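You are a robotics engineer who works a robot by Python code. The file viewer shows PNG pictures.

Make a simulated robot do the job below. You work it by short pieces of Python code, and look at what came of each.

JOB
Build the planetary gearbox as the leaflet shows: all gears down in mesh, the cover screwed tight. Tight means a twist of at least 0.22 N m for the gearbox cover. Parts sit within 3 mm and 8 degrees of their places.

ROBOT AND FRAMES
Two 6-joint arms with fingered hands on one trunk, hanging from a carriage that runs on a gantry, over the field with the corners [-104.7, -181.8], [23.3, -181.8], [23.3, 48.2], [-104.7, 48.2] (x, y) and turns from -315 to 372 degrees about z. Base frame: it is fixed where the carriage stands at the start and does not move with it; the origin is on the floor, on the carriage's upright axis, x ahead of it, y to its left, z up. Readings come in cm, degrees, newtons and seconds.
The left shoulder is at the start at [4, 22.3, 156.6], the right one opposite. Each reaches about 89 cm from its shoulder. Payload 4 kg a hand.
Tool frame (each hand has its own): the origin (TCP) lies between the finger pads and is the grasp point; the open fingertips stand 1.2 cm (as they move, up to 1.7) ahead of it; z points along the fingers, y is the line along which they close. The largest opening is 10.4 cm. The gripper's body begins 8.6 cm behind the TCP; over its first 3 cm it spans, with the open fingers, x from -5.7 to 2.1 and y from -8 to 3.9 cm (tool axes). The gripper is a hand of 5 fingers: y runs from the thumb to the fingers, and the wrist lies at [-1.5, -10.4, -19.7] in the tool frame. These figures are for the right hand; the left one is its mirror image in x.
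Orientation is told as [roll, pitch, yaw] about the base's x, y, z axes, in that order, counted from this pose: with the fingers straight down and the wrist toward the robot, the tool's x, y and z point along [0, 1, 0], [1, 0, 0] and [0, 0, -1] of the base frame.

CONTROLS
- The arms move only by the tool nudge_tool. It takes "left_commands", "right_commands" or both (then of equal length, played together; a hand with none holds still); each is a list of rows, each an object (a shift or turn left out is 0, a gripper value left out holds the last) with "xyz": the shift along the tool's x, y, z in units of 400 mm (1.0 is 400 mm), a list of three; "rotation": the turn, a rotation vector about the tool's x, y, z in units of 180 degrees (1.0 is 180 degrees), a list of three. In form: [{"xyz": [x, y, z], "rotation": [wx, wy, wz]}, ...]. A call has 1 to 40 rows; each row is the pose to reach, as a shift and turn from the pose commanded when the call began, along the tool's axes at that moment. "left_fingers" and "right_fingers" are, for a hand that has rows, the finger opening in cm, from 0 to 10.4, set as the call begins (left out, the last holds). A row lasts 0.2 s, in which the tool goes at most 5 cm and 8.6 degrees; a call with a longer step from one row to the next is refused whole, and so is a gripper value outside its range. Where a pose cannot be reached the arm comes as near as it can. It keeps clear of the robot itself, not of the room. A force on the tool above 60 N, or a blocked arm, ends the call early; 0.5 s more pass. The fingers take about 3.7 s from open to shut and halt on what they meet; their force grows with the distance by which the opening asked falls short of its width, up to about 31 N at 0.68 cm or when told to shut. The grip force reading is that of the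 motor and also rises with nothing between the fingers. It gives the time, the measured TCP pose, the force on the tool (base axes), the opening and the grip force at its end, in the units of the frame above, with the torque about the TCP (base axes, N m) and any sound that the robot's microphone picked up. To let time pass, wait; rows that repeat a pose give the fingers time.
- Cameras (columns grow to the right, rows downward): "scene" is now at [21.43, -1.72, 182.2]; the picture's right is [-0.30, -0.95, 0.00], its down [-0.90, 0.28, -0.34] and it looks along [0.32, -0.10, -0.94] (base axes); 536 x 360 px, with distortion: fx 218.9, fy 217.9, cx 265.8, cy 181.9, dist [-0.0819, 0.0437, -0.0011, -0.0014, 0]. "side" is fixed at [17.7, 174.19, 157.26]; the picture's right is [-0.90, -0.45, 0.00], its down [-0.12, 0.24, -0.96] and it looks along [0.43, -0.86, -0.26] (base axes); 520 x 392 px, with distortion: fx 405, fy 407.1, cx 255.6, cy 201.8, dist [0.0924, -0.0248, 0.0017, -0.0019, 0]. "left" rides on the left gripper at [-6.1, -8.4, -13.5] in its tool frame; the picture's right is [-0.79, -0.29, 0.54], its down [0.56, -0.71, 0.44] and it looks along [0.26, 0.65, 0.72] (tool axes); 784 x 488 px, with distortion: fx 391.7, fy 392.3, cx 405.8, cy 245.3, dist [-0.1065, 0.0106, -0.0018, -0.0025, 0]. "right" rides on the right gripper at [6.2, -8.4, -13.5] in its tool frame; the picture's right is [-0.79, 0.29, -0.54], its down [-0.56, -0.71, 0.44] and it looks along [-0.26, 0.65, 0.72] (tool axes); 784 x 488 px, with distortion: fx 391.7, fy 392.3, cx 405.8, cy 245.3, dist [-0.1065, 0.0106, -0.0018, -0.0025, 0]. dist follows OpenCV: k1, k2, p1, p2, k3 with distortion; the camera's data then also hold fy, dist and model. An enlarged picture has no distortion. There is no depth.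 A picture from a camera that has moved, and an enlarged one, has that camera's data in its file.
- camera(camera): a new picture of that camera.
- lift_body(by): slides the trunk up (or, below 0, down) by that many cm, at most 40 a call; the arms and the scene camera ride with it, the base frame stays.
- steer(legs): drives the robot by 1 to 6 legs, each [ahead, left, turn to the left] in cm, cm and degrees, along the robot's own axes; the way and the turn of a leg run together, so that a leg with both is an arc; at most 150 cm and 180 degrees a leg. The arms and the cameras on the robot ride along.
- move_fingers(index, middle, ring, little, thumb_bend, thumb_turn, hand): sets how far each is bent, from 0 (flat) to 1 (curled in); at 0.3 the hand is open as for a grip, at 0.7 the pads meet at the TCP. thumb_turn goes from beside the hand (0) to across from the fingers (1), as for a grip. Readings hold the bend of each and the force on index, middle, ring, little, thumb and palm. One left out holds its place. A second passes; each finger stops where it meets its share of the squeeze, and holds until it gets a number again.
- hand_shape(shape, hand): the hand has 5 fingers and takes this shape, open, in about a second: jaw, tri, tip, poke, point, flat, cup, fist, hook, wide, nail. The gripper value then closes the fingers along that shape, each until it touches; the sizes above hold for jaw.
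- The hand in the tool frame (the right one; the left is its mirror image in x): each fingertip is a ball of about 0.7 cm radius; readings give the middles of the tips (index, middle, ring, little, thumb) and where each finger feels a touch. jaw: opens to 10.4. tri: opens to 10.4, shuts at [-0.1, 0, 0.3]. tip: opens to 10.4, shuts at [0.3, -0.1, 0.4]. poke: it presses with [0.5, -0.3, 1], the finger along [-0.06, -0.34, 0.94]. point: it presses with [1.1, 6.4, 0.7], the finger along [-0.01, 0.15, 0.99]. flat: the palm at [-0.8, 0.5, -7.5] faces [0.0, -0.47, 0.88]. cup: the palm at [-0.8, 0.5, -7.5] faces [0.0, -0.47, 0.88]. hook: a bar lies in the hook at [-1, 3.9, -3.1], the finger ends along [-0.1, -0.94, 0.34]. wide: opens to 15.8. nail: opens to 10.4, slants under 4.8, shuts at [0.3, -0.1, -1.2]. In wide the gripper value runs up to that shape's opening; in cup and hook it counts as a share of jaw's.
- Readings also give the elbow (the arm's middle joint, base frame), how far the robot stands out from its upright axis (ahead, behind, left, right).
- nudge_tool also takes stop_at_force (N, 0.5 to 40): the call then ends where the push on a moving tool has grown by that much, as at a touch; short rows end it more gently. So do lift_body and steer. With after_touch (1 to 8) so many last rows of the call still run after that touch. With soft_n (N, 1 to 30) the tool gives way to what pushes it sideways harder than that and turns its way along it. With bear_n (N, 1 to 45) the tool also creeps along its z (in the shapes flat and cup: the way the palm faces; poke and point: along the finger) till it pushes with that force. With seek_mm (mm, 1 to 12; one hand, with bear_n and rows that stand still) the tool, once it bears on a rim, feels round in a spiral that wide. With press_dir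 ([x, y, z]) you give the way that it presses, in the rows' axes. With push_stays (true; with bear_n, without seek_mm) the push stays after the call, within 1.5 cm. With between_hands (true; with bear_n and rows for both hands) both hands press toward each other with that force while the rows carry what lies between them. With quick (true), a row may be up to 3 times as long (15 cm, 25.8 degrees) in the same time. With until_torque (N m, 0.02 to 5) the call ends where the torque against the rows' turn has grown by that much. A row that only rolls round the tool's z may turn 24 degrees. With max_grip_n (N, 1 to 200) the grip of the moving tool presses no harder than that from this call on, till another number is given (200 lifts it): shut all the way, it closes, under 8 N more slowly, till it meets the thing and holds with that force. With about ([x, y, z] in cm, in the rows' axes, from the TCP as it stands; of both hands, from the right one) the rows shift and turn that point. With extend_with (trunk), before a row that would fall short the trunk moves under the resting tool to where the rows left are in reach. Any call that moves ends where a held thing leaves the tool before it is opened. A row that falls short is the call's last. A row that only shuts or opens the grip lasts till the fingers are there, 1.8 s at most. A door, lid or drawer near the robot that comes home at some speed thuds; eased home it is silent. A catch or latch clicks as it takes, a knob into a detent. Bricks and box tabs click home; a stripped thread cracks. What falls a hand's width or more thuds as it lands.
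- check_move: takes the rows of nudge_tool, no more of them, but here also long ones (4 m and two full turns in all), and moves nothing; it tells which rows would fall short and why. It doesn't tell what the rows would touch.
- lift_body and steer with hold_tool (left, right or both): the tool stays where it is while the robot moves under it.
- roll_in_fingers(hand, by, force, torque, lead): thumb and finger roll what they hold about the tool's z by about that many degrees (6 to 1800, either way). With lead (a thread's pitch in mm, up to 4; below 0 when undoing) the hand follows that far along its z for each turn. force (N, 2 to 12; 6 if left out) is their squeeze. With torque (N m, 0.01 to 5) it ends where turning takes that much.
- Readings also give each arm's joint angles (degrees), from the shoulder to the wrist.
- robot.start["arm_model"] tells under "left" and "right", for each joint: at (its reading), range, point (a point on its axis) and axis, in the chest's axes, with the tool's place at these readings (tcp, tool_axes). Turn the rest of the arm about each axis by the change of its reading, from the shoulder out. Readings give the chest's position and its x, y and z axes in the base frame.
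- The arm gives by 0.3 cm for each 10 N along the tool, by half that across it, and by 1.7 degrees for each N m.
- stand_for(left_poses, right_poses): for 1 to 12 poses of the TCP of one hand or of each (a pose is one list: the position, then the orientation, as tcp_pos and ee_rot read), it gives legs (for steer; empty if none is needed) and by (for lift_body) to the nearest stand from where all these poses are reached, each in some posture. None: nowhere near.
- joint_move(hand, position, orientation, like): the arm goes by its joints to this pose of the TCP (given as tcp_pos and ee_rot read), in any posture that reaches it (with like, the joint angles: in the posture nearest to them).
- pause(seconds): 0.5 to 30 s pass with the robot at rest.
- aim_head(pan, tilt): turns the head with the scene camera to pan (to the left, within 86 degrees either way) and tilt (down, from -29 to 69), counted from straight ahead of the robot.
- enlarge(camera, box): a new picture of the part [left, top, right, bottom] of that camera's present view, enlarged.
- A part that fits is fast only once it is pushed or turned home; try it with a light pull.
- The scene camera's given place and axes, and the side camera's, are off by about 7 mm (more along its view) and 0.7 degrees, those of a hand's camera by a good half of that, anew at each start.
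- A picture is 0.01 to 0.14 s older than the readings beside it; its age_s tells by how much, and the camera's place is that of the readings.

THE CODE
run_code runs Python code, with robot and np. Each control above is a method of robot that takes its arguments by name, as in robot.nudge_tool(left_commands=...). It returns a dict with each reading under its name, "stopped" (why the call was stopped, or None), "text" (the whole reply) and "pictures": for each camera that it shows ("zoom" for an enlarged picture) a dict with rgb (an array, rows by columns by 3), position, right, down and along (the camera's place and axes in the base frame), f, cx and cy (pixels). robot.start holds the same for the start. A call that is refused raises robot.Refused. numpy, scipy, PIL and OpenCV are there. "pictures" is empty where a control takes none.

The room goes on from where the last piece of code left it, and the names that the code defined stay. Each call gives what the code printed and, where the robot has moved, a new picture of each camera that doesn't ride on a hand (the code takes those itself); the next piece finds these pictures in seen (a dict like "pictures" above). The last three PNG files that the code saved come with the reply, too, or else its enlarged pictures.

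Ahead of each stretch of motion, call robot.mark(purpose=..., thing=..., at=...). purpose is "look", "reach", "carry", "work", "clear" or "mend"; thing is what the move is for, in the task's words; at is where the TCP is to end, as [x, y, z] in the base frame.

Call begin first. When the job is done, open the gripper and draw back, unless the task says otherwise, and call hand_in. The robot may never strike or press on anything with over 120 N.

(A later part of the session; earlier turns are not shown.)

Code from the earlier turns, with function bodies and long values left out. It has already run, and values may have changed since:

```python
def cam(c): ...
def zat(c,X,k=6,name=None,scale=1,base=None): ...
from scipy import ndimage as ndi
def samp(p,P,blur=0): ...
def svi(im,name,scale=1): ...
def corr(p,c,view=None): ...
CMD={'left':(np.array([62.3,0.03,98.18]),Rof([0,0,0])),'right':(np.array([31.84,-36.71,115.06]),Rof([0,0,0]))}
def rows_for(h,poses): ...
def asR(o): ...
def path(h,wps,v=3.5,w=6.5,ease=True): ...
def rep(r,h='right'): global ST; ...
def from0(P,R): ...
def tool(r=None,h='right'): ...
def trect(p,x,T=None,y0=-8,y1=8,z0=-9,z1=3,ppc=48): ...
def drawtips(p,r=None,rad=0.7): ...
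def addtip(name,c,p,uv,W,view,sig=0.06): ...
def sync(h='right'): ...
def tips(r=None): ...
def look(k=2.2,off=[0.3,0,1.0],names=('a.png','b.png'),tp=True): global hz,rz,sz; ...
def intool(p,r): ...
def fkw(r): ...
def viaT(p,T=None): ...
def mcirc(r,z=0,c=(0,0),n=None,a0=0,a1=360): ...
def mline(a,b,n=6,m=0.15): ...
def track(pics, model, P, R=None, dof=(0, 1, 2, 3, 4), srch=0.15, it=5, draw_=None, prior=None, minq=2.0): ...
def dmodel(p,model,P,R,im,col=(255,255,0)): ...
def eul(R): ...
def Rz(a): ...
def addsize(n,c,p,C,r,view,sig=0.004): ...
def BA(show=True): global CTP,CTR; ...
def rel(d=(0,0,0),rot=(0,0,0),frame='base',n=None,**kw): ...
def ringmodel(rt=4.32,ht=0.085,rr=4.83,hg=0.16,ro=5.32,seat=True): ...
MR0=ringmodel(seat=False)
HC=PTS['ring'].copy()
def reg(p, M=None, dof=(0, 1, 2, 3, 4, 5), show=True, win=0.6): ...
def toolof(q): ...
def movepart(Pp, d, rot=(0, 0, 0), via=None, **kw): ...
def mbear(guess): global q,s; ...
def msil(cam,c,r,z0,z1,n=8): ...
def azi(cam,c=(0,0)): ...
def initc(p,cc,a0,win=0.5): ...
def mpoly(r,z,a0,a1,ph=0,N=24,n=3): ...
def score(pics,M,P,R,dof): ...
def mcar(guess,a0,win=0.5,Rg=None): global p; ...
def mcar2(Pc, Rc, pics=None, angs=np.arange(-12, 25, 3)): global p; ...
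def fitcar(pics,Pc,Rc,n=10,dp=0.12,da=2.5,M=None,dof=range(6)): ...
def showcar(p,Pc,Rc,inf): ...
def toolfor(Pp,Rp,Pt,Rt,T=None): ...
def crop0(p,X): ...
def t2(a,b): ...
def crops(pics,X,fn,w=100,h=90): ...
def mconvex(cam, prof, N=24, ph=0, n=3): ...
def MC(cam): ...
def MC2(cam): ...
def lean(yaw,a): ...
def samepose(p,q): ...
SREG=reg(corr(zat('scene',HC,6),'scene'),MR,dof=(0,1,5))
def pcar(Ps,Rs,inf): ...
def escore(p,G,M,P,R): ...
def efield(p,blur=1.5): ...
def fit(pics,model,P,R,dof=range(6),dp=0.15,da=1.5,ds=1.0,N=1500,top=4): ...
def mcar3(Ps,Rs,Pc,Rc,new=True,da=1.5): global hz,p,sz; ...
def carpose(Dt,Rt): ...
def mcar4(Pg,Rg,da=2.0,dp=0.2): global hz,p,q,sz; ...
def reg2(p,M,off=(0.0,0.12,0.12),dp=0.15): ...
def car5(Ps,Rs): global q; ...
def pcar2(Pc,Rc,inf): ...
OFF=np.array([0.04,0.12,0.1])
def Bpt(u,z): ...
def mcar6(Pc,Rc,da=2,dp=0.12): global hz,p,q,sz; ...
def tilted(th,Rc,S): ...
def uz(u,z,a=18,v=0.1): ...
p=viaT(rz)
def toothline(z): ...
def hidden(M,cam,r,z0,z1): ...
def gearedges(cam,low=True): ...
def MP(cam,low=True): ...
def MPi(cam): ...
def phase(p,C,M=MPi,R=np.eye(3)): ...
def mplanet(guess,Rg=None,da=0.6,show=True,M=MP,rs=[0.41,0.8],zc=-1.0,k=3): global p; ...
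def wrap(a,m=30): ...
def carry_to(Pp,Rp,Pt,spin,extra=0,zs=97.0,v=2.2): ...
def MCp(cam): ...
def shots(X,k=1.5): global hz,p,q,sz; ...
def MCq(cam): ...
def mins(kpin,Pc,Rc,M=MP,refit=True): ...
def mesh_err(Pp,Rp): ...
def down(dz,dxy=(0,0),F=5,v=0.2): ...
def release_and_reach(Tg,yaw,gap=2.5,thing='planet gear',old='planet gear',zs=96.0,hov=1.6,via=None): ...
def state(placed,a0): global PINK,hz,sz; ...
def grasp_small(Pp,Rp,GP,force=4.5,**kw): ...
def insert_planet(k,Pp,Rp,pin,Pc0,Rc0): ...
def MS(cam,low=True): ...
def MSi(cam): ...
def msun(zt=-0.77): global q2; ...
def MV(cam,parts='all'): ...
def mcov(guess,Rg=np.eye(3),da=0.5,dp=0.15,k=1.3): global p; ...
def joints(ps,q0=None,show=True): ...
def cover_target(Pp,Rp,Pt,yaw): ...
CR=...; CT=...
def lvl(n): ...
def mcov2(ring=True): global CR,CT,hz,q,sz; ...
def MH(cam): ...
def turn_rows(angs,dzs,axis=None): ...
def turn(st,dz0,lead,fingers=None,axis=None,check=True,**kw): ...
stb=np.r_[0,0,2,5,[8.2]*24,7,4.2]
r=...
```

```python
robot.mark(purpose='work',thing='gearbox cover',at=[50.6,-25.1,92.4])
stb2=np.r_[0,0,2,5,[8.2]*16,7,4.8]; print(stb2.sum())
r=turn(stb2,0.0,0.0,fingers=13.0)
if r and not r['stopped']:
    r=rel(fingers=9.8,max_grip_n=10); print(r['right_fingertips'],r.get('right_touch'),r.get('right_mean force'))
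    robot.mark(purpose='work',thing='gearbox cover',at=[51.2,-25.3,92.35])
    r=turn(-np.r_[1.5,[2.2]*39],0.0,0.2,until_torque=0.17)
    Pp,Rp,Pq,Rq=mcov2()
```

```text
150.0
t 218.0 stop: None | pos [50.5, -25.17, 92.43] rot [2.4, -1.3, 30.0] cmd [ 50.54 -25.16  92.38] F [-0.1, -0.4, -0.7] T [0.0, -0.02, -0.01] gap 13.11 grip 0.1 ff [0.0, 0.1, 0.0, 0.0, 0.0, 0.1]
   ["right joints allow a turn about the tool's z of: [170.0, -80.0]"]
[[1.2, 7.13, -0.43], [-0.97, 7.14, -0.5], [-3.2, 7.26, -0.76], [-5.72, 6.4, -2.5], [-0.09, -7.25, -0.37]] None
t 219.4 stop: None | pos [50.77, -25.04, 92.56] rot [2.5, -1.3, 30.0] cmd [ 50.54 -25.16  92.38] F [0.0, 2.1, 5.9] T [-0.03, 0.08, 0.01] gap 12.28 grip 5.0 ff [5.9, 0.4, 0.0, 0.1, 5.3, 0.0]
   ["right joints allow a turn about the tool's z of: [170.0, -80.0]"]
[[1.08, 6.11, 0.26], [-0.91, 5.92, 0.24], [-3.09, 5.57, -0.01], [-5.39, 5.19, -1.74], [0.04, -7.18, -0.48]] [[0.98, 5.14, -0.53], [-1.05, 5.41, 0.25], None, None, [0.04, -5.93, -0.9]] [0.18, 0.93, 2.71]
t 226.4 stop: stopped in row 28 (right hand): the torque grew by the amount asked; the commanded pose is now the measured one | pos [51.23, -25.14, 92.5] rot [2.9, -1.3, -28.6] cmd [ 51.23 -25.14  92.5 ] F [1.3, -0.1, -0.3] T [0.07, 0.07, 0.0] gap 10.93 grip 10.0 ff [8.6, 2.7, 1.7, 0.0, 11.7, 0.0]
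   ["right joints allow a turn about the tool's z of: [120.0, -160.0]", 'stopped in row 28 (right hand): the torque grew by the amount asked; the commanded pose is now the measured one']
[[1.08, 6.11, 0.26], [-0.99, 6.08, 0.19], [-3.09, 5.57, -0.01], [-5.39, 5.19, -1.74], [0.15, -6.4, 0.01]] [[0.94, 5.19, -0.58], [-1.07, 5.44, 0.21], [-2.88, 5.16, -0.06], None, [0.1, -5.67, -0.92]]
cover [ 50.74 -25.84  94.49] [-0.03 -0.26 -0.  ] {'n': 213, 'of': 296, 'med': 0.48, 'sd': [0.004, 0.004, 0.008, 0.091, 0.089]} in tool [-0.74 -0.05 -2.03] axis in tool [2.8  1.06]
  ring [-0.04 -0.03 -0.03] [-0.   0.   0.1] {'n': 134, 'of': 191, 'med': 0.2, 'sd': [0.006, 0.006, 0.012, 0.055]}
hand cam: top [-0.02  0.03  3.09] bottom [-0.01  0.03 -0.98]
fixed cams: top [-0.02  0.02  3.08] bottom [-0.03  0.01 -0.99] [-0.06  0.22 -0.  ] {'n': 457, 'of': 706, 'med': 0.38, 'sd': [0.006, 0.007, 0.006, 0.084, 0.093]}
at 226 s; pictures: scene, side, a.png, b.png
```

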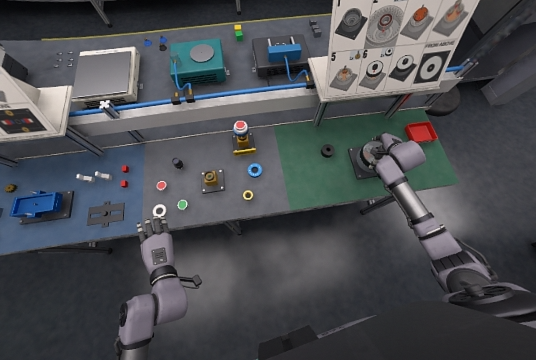

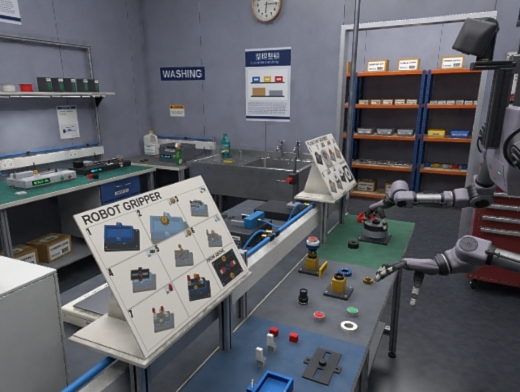

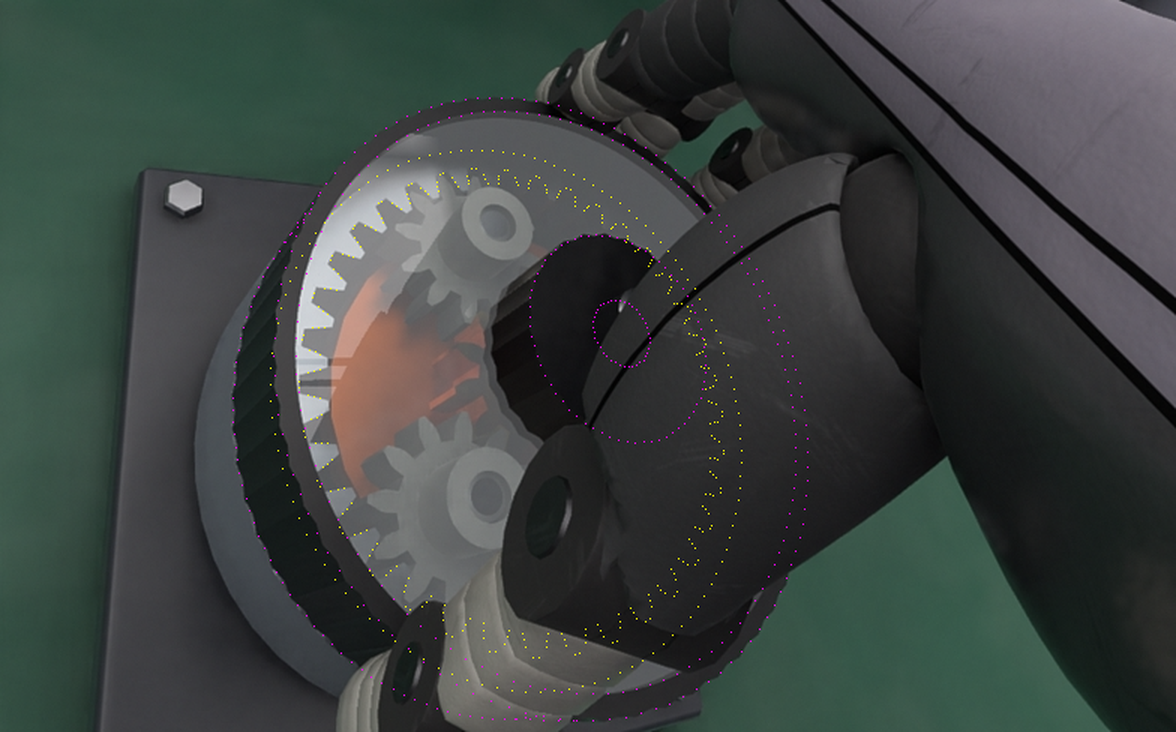

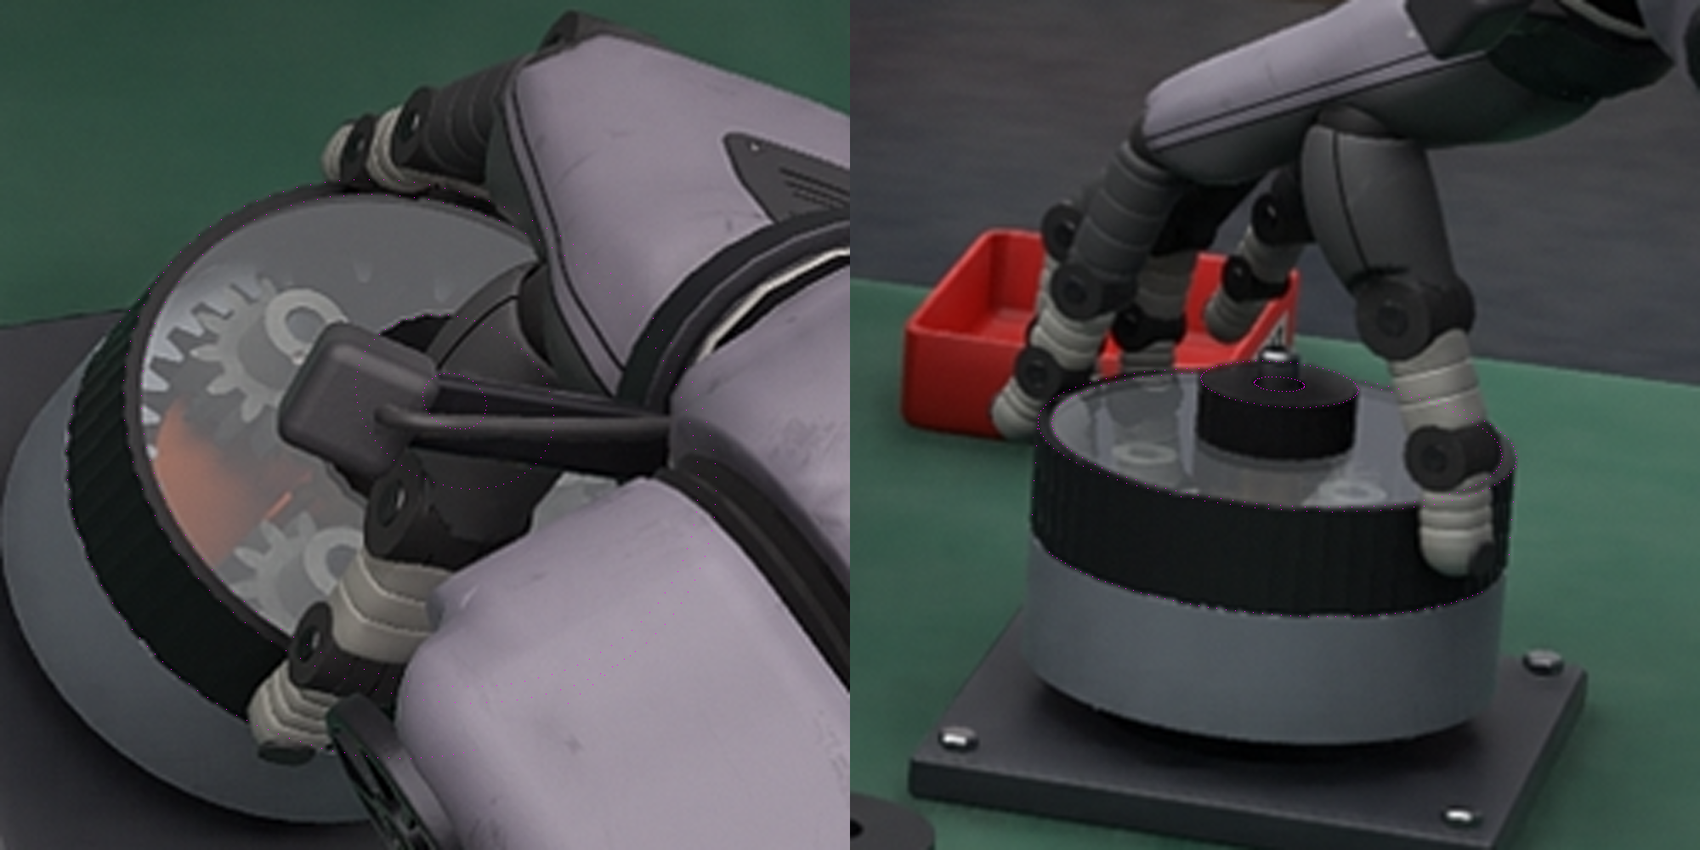

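```python
def tz(r):
    P,R=CMD['right']; o=-(R@CT)/100; F=np.array(r['right_wrist_force']); return r['right_torque'][2]+o[0]*F[1]-o[1]*F[0]
robot.mark(purpose='work',thing='gearbox cover',at=CMD['right'][0].tolist())
AX=CMD['right'][0]+CMD['right'][1]@CT
r=turn(-np.r_[1,1,1.0],0.0,0.2,check=False,until_torque=0.5); print('twist',tz(r))
```

```text
t 227.6 stop: None | pos [51.36, -25.09, 92.59] rot [2.6, -1.2, -30.8] cmd [ 51.27 -25.17  92.5 ] F [3.4, 0.0, 0.1] T [0.04, -0.04, 0.28] gap 10.91 grip 10.2 ff [9.1, 2.9, 2.1, 0.1, 10.6, 0.0]
   ["right joints allow a turn about the tool's z of: [120.0, -160.0]"]
[[1.08, 6.11, 0.26], [-0.97, 6.0, 0.23], [-3.09, 5.57, -0.01], [-5.39, 5.19, -1.74], [0.07, -6.41, -0.18]] [[1.0, 5.2, -0.58], [-1.03, 5.45, 0.23], [-2.94, 5.06, -0.04], None, [-0.03, -5.82, -0.85]]
twist 0.2572702842733502
at 228 s; pictures: scene, side
```

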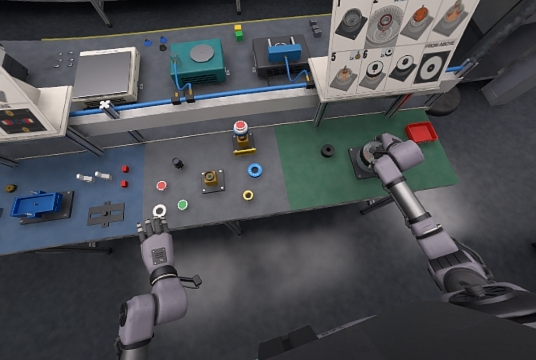

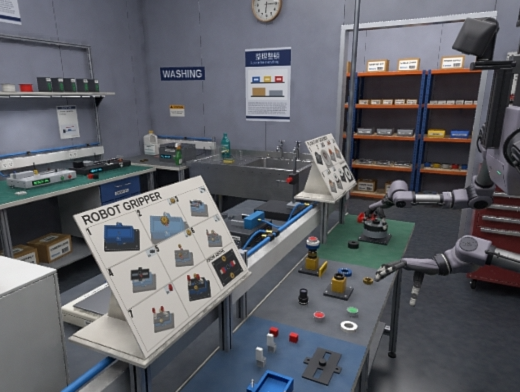

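```python
def knurl(N=None):
    P,R=tool(); Pp,Rp=mcov(P+R@CT,lvl(R@CR[:,2]),k=1.6,da=0.5,dp=0.06)
    P1,R1,inf=fit(p,MR0,HC+OFF,np.eye(3),dof=(0,1,2,5),dp=0.12,ds=0.2,N=600)
    a=azi(p['position']-Pp); A=np.radians(np.arange(a-170,a-95,0.1))
    rr=np.linspace(5.58,5.82,9)[:,None]; X=Pp+np.stack([rr*np.cos(A),rr*np.sin(A),0*rr*A-1.4],-1)@Rp.T
    s=np.nan_to_num(samp(p,X))[...,1].mean(0); s=(s-ndi.gaussian_filter1d(s,50))*np.hanning(len(s))
    Ns=np.arange(30,130); F=np.array([(s*np.exp(1j*n*A)).sum() for n in Ns]); N=N or Ns[np.abs(F).argmax()]
    return N,(np.degrees(np.angle(F[N-30]))/N-eul(R1)[2])%(360/N),np.abs(F[N-30])/np.median(np.abs(F))
k0=knurl(); print(k0)
r=turn(-np.r_[1,1.0],0.0,0.2,check=False,until_torque=0.3); print('twist',tz(r))
k1=knurl(k0[0]); print(k1)
```

```text
cover [ 50.82 -25.78  94.55] [-0.26 -0.01  0.  ] {'n': 174, 'of': 292, 'med': 0.4, 'sd': [0.004, 0.003, 0.007, 0.074, 0.078]} in tool [-0.78 -0.07 -2.  ] axis in tool [2.82 1.06]
(np.int64(30), np.float64(8.028534364613652), np.float64(3.60818187948895))
t 228.3 stop: None | pos [51.37, -25.13, 92.56] rot [2.8, -1.4, -33.0] cmd [ 51.29 -25.19  92.5 ] F [1.8, 1.1, 2.4] T [0.05, -0.02, 0.24] gap 10.96 grip 9.6 ff [8.9, 2.7, 1.8, 0.0, 11.0, 0.0]
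   ["right joints allow a turn about the tool's z of: [120.0, -160.0]"]
[[1.08, 6.11, 0.26], [-0.97, 6.0, 0.23], [-3.09, 5.57, -0.01], [-5.39, 5.19, -1.74], [0.07, -6.41, -0.18]] [[1.02, 5.19, -0.5], [-0.98, 5.49, 0.21], [-2.92, 5.08, 0.02], None, [0.05, -5.81, -0.94]]
twist 0.23434242817461096
cover [ 50.81 -25.79  94.55] [-0.19  0.08  0.  ] {'n': 202, 'of': 291, 'med': 0.44, 'sd': [0.005, 0.004, 0.006, 0.09, 0.086]} in tool [-0.76 -0.06 -2.03] axis in tool [3.   1.36]
(np.int64(30), np.float64(6.104915365089926), np.float64(2.8668351921283763))
at 228 s; pictures: scene, side, a.png
```

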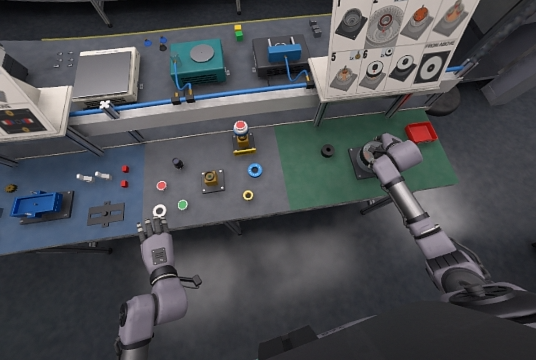

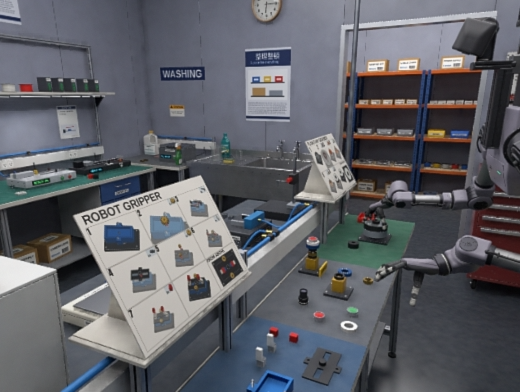

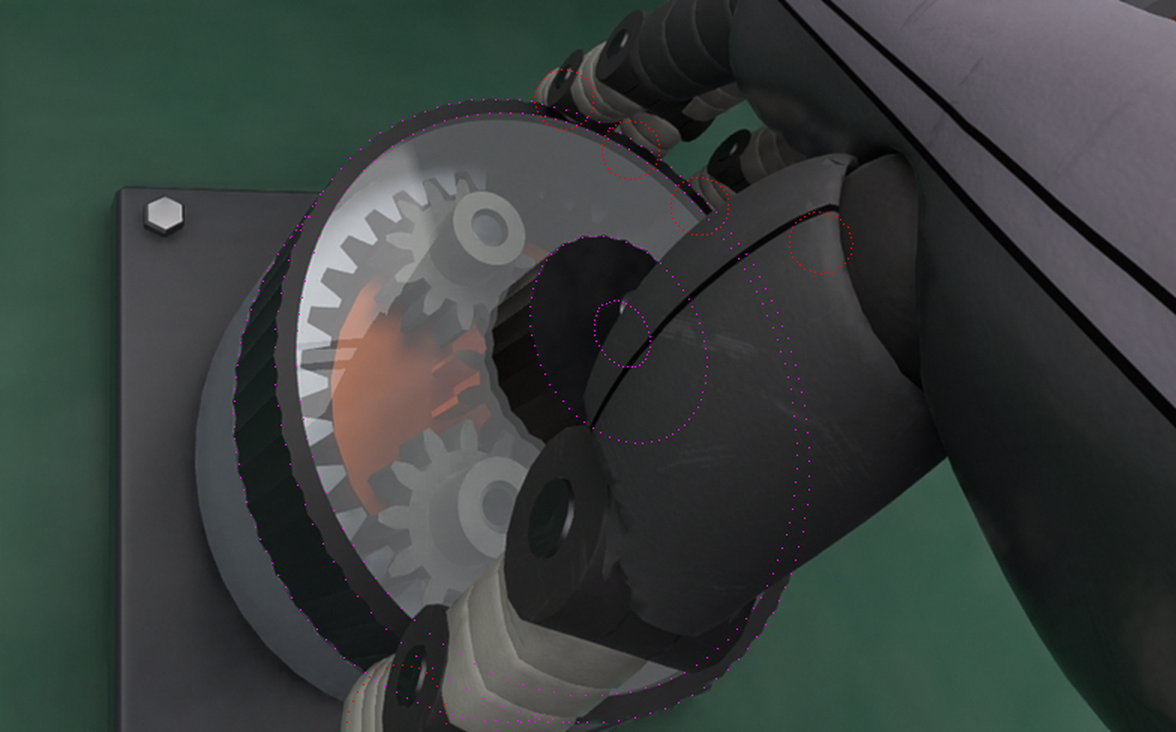

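```python
p0=p['rgb'].copy()
r=turn(-np.r_[[1.25]*8],0.0,0.2,check=False,until_torque=0.16); print('twist',tz(r))
k1=knurl(); print(k1)
g=lambda im:(255*(im/255.)**0.5).astype(np.uint8)[40:480,120:420]
svi(np.hstack([g(p0),g(p['rgb'])]),'b.png',2.2)
```

```text
t 230.8 stop: None | pos [51.47, -25.34, 92.61] rot [3.0, -1.4, -42.6] cmd [ 51.39 -25.29  92.49] F [2.5, -0.6, 2.4] T [0.06, 0.04, 0.39] gap 10.67 grip 9.7 ff [8.5, 2.2, 1.5, 0.1, 9.4, 0.0]
   ["right joints allow a turn about the tool's z of: [110.0, -170.0]"]
[[1.18, 5.94, 0.23], [-1.0, 6.04, 0.27], [-3.08, 5.45, 0.16], [-5.39, 5.19, -1.74], [0.04, -6.55, -0.11]] [[0.89, 5.04, -0.42], [-1.0, 5.42, 0.28], [-2.95, 4.85, 0.14], None, [-0.06, -5.79, -0.76]]
twist 0.37246530001552225
cover [ 50.73 -25.88  94.54] [-0.14 -0.01  0.  ] {'n': 203, 'of': 280, 'med': 0.44, 'sd': [0.006, 0.004, 0.006, 0.102, 0.104]} in tool [-0.79 -0.13 -1.98] axis in tool [3.1 1.3]
(np.int64(30), np.float64(8.527095053588088), np.float64(2.7394751878079164))
at 231 s; pictures: scene, side, a.png, b.png
```

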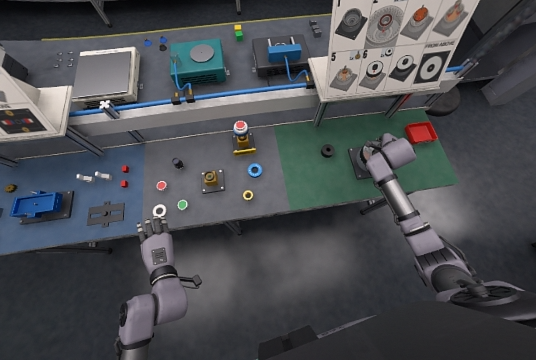

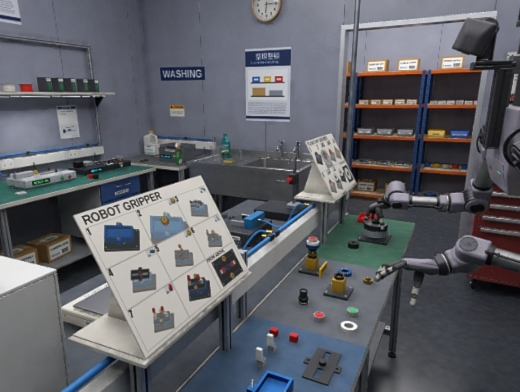

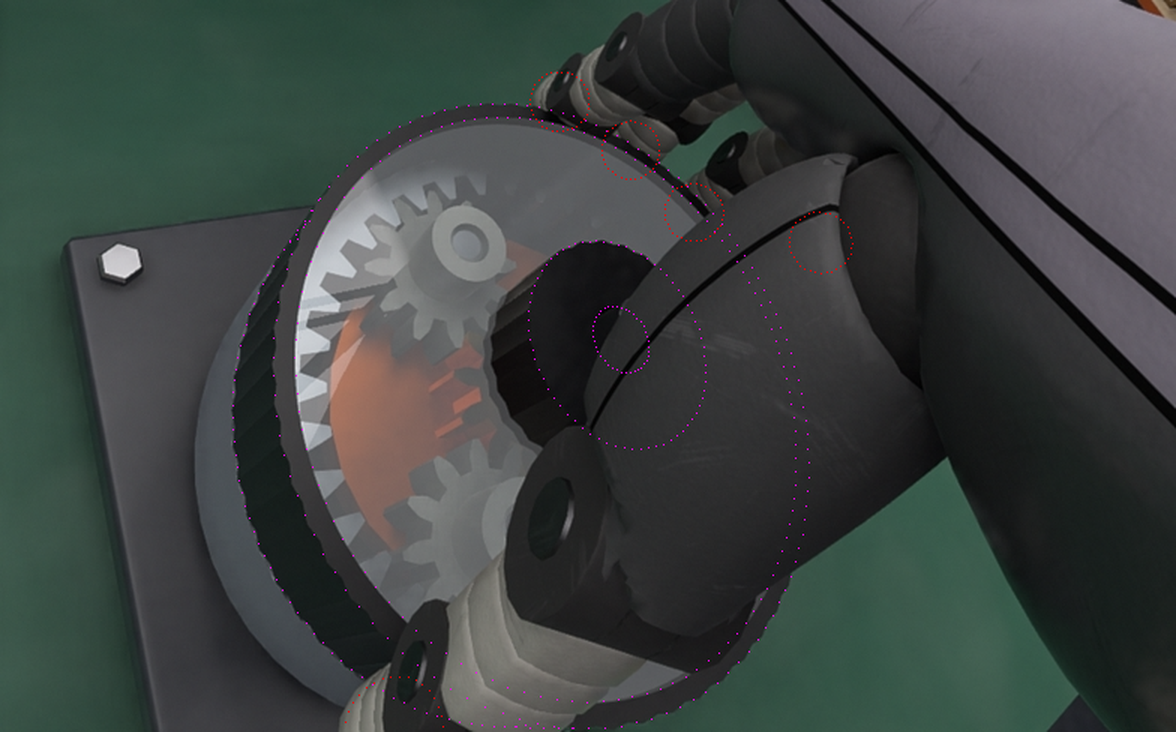

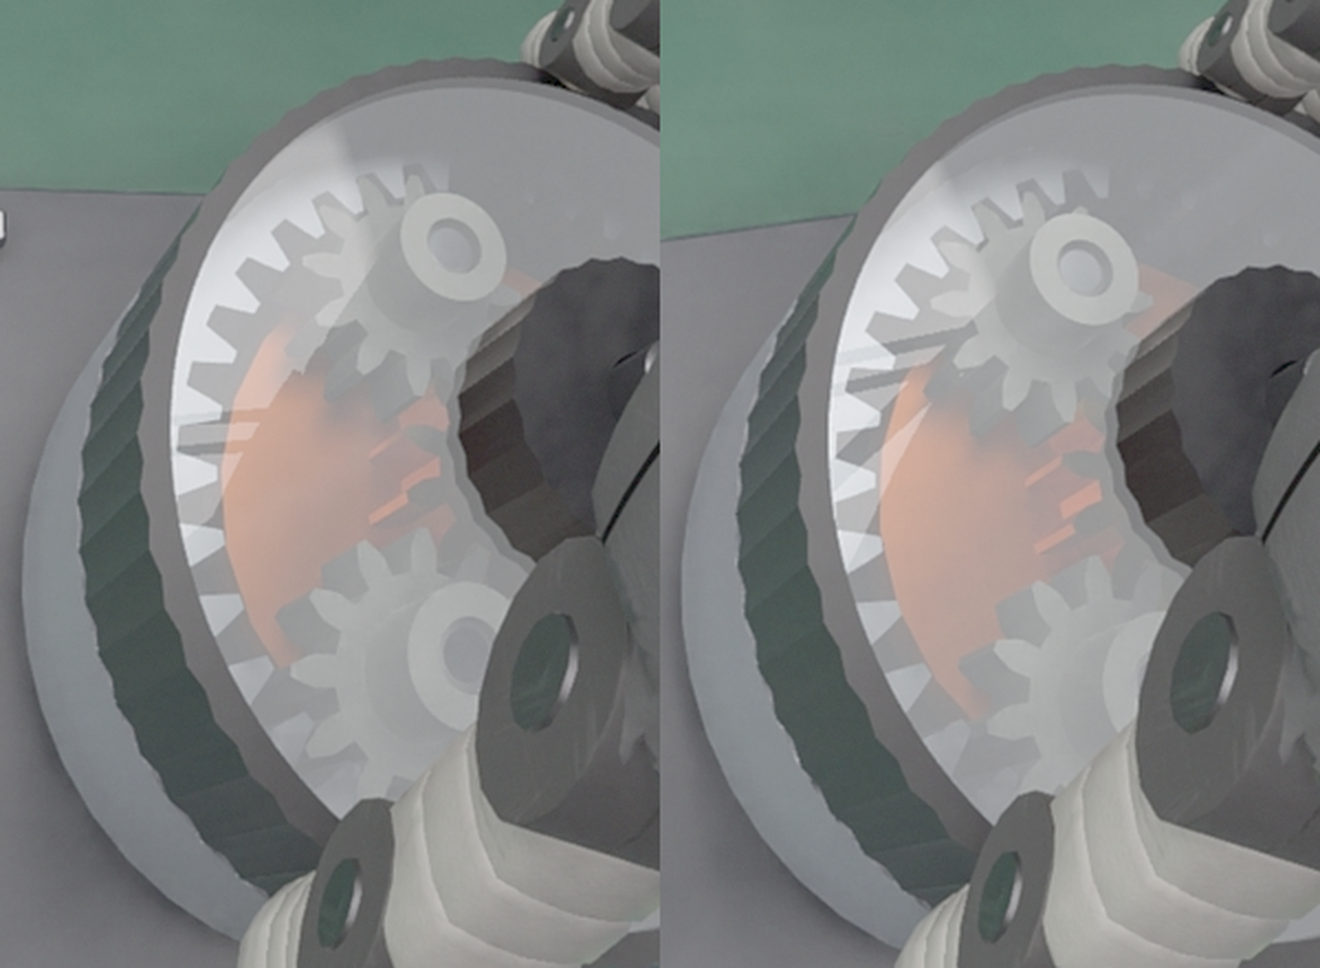

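```python
P,R=CMD['right']; ps=[(P,R),(P+[0,0,0.1],R),(P+[0,0,0.5],R)]
CMD['right']=ps[-1]; ps+=path('right',[(P+[-0.3,0,6.5],R),(np.array([39.0,-32.0,104.0]),asR([0,0,-50]))],2.5); CMD['right']=(P,R)
J=joints(ps,show=False); print(J[-1].round(0),J[:,5].max().round(0),np.abs(np.diff(J,axis=0)).max().round(0))
c=robot.check_move(right_commands=rows_for('right',ps))['text']; print(c[:100])
if 'every row' in c and J[:,5].max()<-20:
    robot.mark(purpose='clear',thing='gearbox cover',at=ps[-1][0].tolist())
    r=robot.nudge_tool(right_commands=rows_for('right',ps),right_fingers=14); CMD['right']=ps[-1]; rep(r)
    sz=samepose(zat('scene',HC+[0,0,1],6),SREG); hz=corr(zat('side',HC+[0,0,1],6),'side')
    Pq,Rq,inf=fit([sz,hz],MV,HC+[0,0,3.08],np.eye(3),dof=range(5),dp=0.1,da=0.5,N=700); print('cover top',Pq-HC,eul(Rq),inf)
    svi(crops([sz,hz],HC+[0,0,1],None,135,135),'b.png',0.8)
```

```text
[-37.  73.   0. 123.  16. -85. 105.] -68.0 19.0
right hand would fall short: row 11, 12, 13, 14 (row 11: the arm can't take that pose from this post
at 231 s; pictures: scene, side
```

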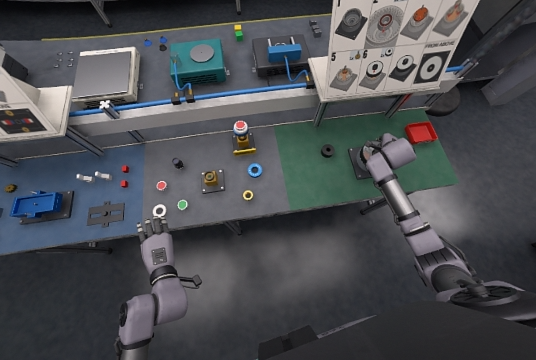

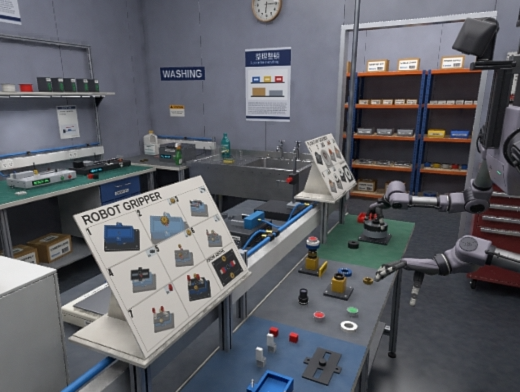

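```python
print(c[:400])
def retreat(E,rpy):
    P,R=CMD['right']; ps=[(P,R),(P+[0,0,0.1],R),(P+[0,0,0.5],R)]
    CMD['right']=ps[-1]; ps+=path('right',[(P+[-0.3,0,6.5],R),(np.array(E,float),asR(rpy))],2.5); CMD['right']=(P,R); return ps
for E,rpy in [([45,-30,105],[0,-20,-45]),([44,-40,104],[0,-20,-55]),([42,-42,103],[0,-20,-65]),([45,-42,102],[0,-10,-65]),([42,-20,104],[0,-15,-42])]:
    ps=retreat(E,rpy); J=joints(ps,show=False)
    print(E,rpy,len(ps),J[-1].round(0),J[:,5].max().round(0),np.abs(np.diff(J,axis=0)).max().round(0),robot.check_move(right_commands=rows_for('right',ps))['text'].split('\n')[0][:150])
```

```text
right hand would fall short: row 11, 12, 13, 14 (row 11: the arm can't take that pose from this posture; short by 1.2 cm and 0.0 degrees; the last pose is in reach with the trunk moved by 10.0 cm; with extend_with the robot looks for a place from which the rows are in reach)
right fingertips at the last pose, as now bent (base frame): [[43.7, -35.8, 103.9], [42.1, -37.2, 103.8], [40.1, -38.1, 104.
[45, -30, 105] [0, -20, -45] 10 [-43.  73.   0. 121.  -8. -74. 113.] -68.0 17.0 right hand would fall short: row 10 (row 10: the arm can't take that pose from this posture; short by 0.4 cm and 1.0 degrees; the last pose is in reac
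[44, -40, 104] [0, -20, -55] 16 [-44.  77.   0. 108.  -3. -73. 121.] -68.0 15.0 right hand would fall short: row 14, 15, 16 (row 14: the arm can't take that pose from this posture; short by 2.4 cm and 2.0 degrees; the last pose is
[42, -42, 103] [0, -20, -65] 17 [-45.  77.   0. 107.   2. -77. 126.] -68.0 18.0 right hand would fall short: row 15, 16, 17 (row 15: the arm can't take that pose from this posture; short by 0.9 cm and 1.0 degrees; the last pose is
[45, -42, 102] [0, -10, -65] 17 [-38.  79.   0. 103.  17. -68. 116.] -68.0 11.0 right hand would fall short: row 16, 17 (row 16: the arm can't take that pose from this posture; short by 1.1 cm and 1.0 degrees; the last pose is in 
[42, -20, 104] [0, -15, -42] 12 [-23.  30.   0. 130. -20. -82.  68.] -68.0 6.0 every row is in reach
at 231 s; pictures: scene, side
```

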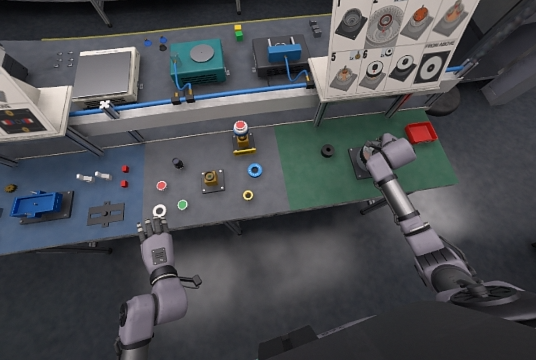

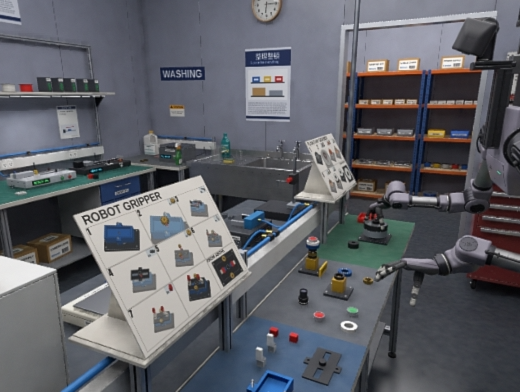

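```python
for E,rpy in [([42,-15,104],[0,-15,-35]),([42,-20,104],[0,-15,-42])]:
    ps=retreat(E,rpy)
    if 'every row' in robot.check_move(right_commands=rows_for('right',ps))['text']: break
robot.mark(purpose='clear',thing='gearbox cover',at=ps[-1][0].tolist())
r=robot.nudge_tool(right_commands=rows_for('right',ps),right_fingers=14); CMD['right']=ps[-1]; rep(r)
sz=samepose(zat('scene',HC+[0,0,1],6),SREG); hz=corr(zat('side',HC+[0,0,1],6),'side')
Pq,Rq,inf=fit([hz],MV,HC+[0,0,3.08],np.eye(3),dof=(0,2,3,4),dp=0.1,da=0.5,N=700); print('cover top',Pq-HC,eul(Rq),inf)
svi(crops([sz,hz],HC+[0,0,1],None,135,135),'b.png',0.8)
p=viaT(zat('right',HC+[0,0,1],2.5,base=viaT(cam('right')))); svi((255*(p['rgb']/255.)**0.7).astype(np.uint8),'a.png',1.5)
```

```text
t 235.2 stop: None | pos [42.03, -14.88, 103.91] rot [-0.3, -15.1, -35.1] cmd [ 42. -15. 104.] F [-0.6, -0.5, 0.0] T [0.03, 0.02, 0.04] gap 14.02 grip 0.0 ff [0.0, 0.1, 0.0, 0.1, 0.1, 0.0]
   ["right joints allow a turn about the tool's z of: [70.0, -30.0]"]
cover top [0.01 0.   3.05] [ 0.02 -0.04  0.  ] {'n': 304, 'of': 394, 'med': 0.28, 'sd': [0.007, 0.005, 0.114, 0.091]}
at 235 s; pictures: scene, side, b.png, a.png
```

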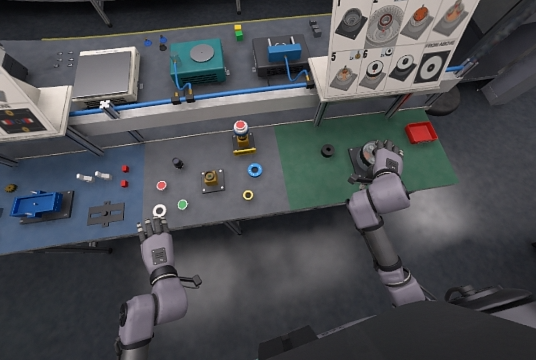

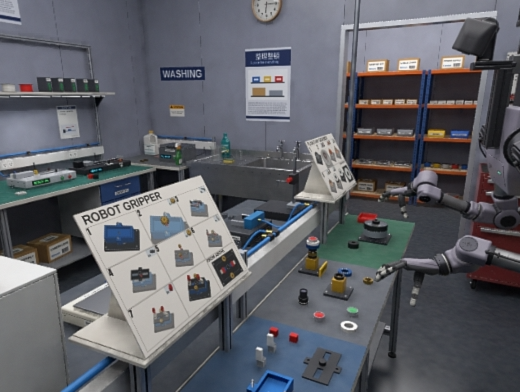

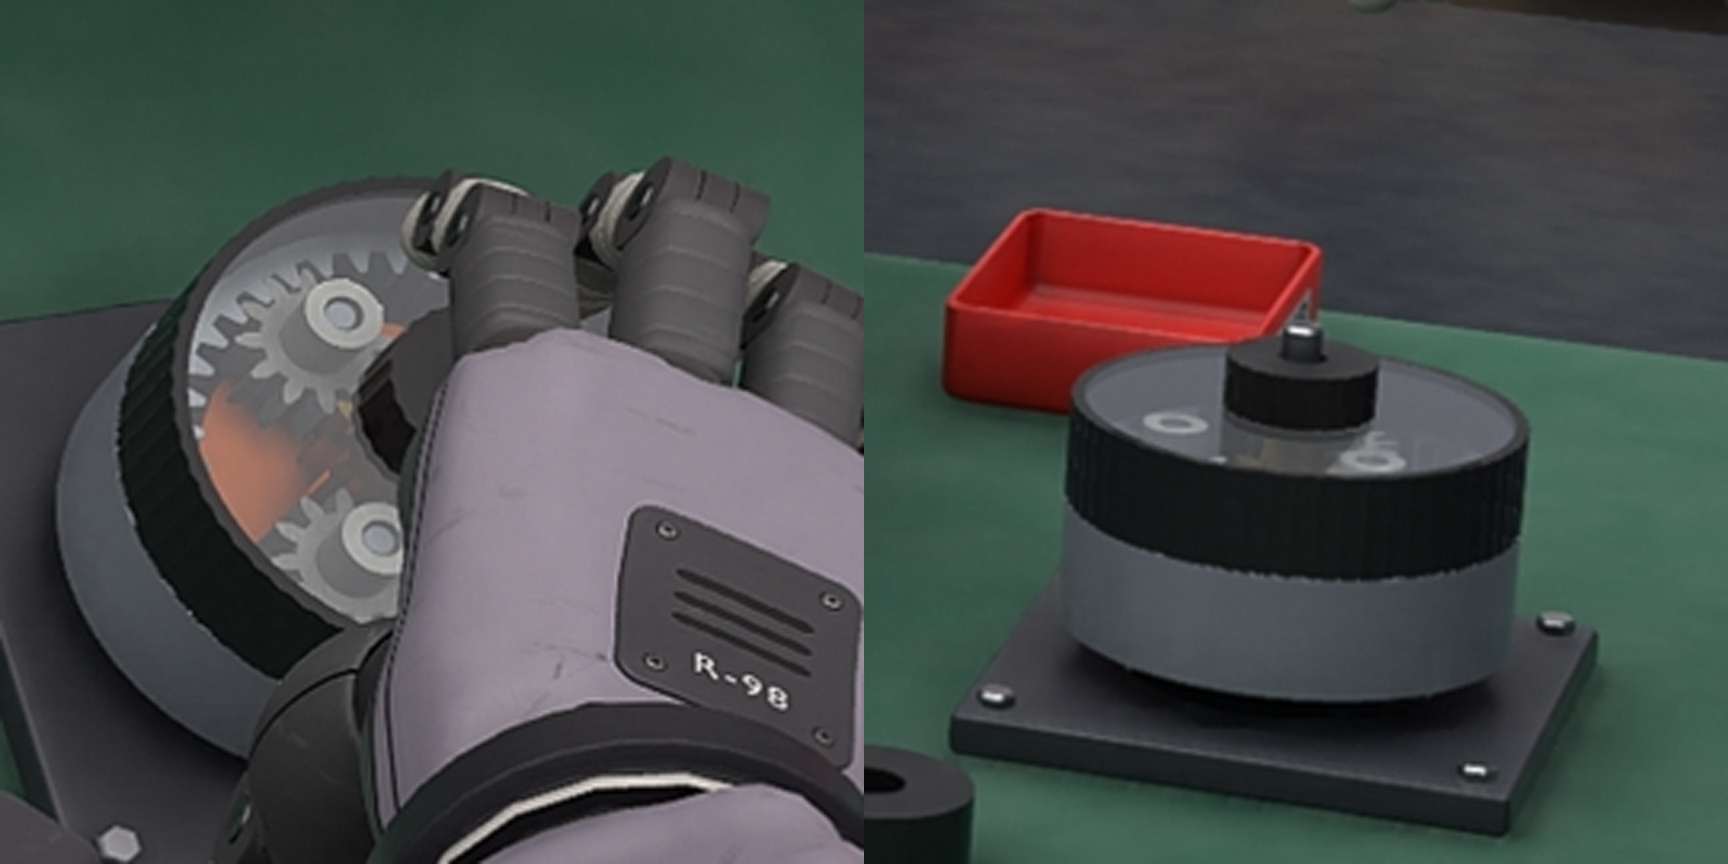

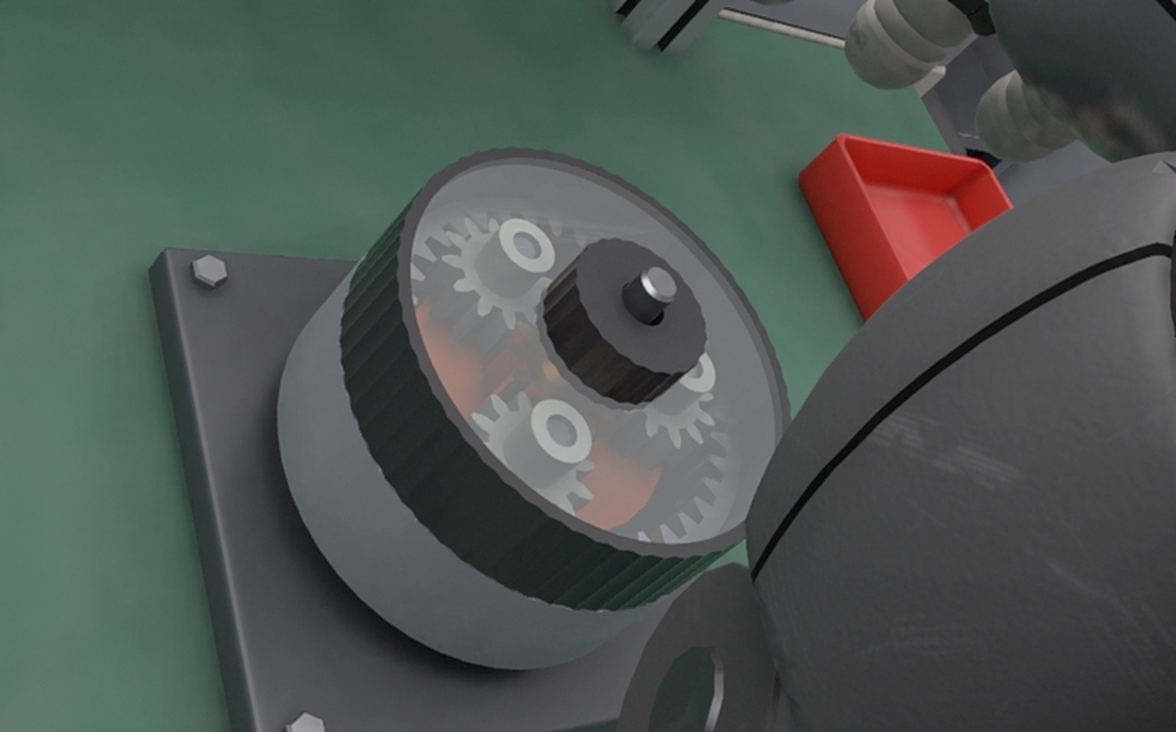

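Request:
hand_in()

```text
Handed in.
```

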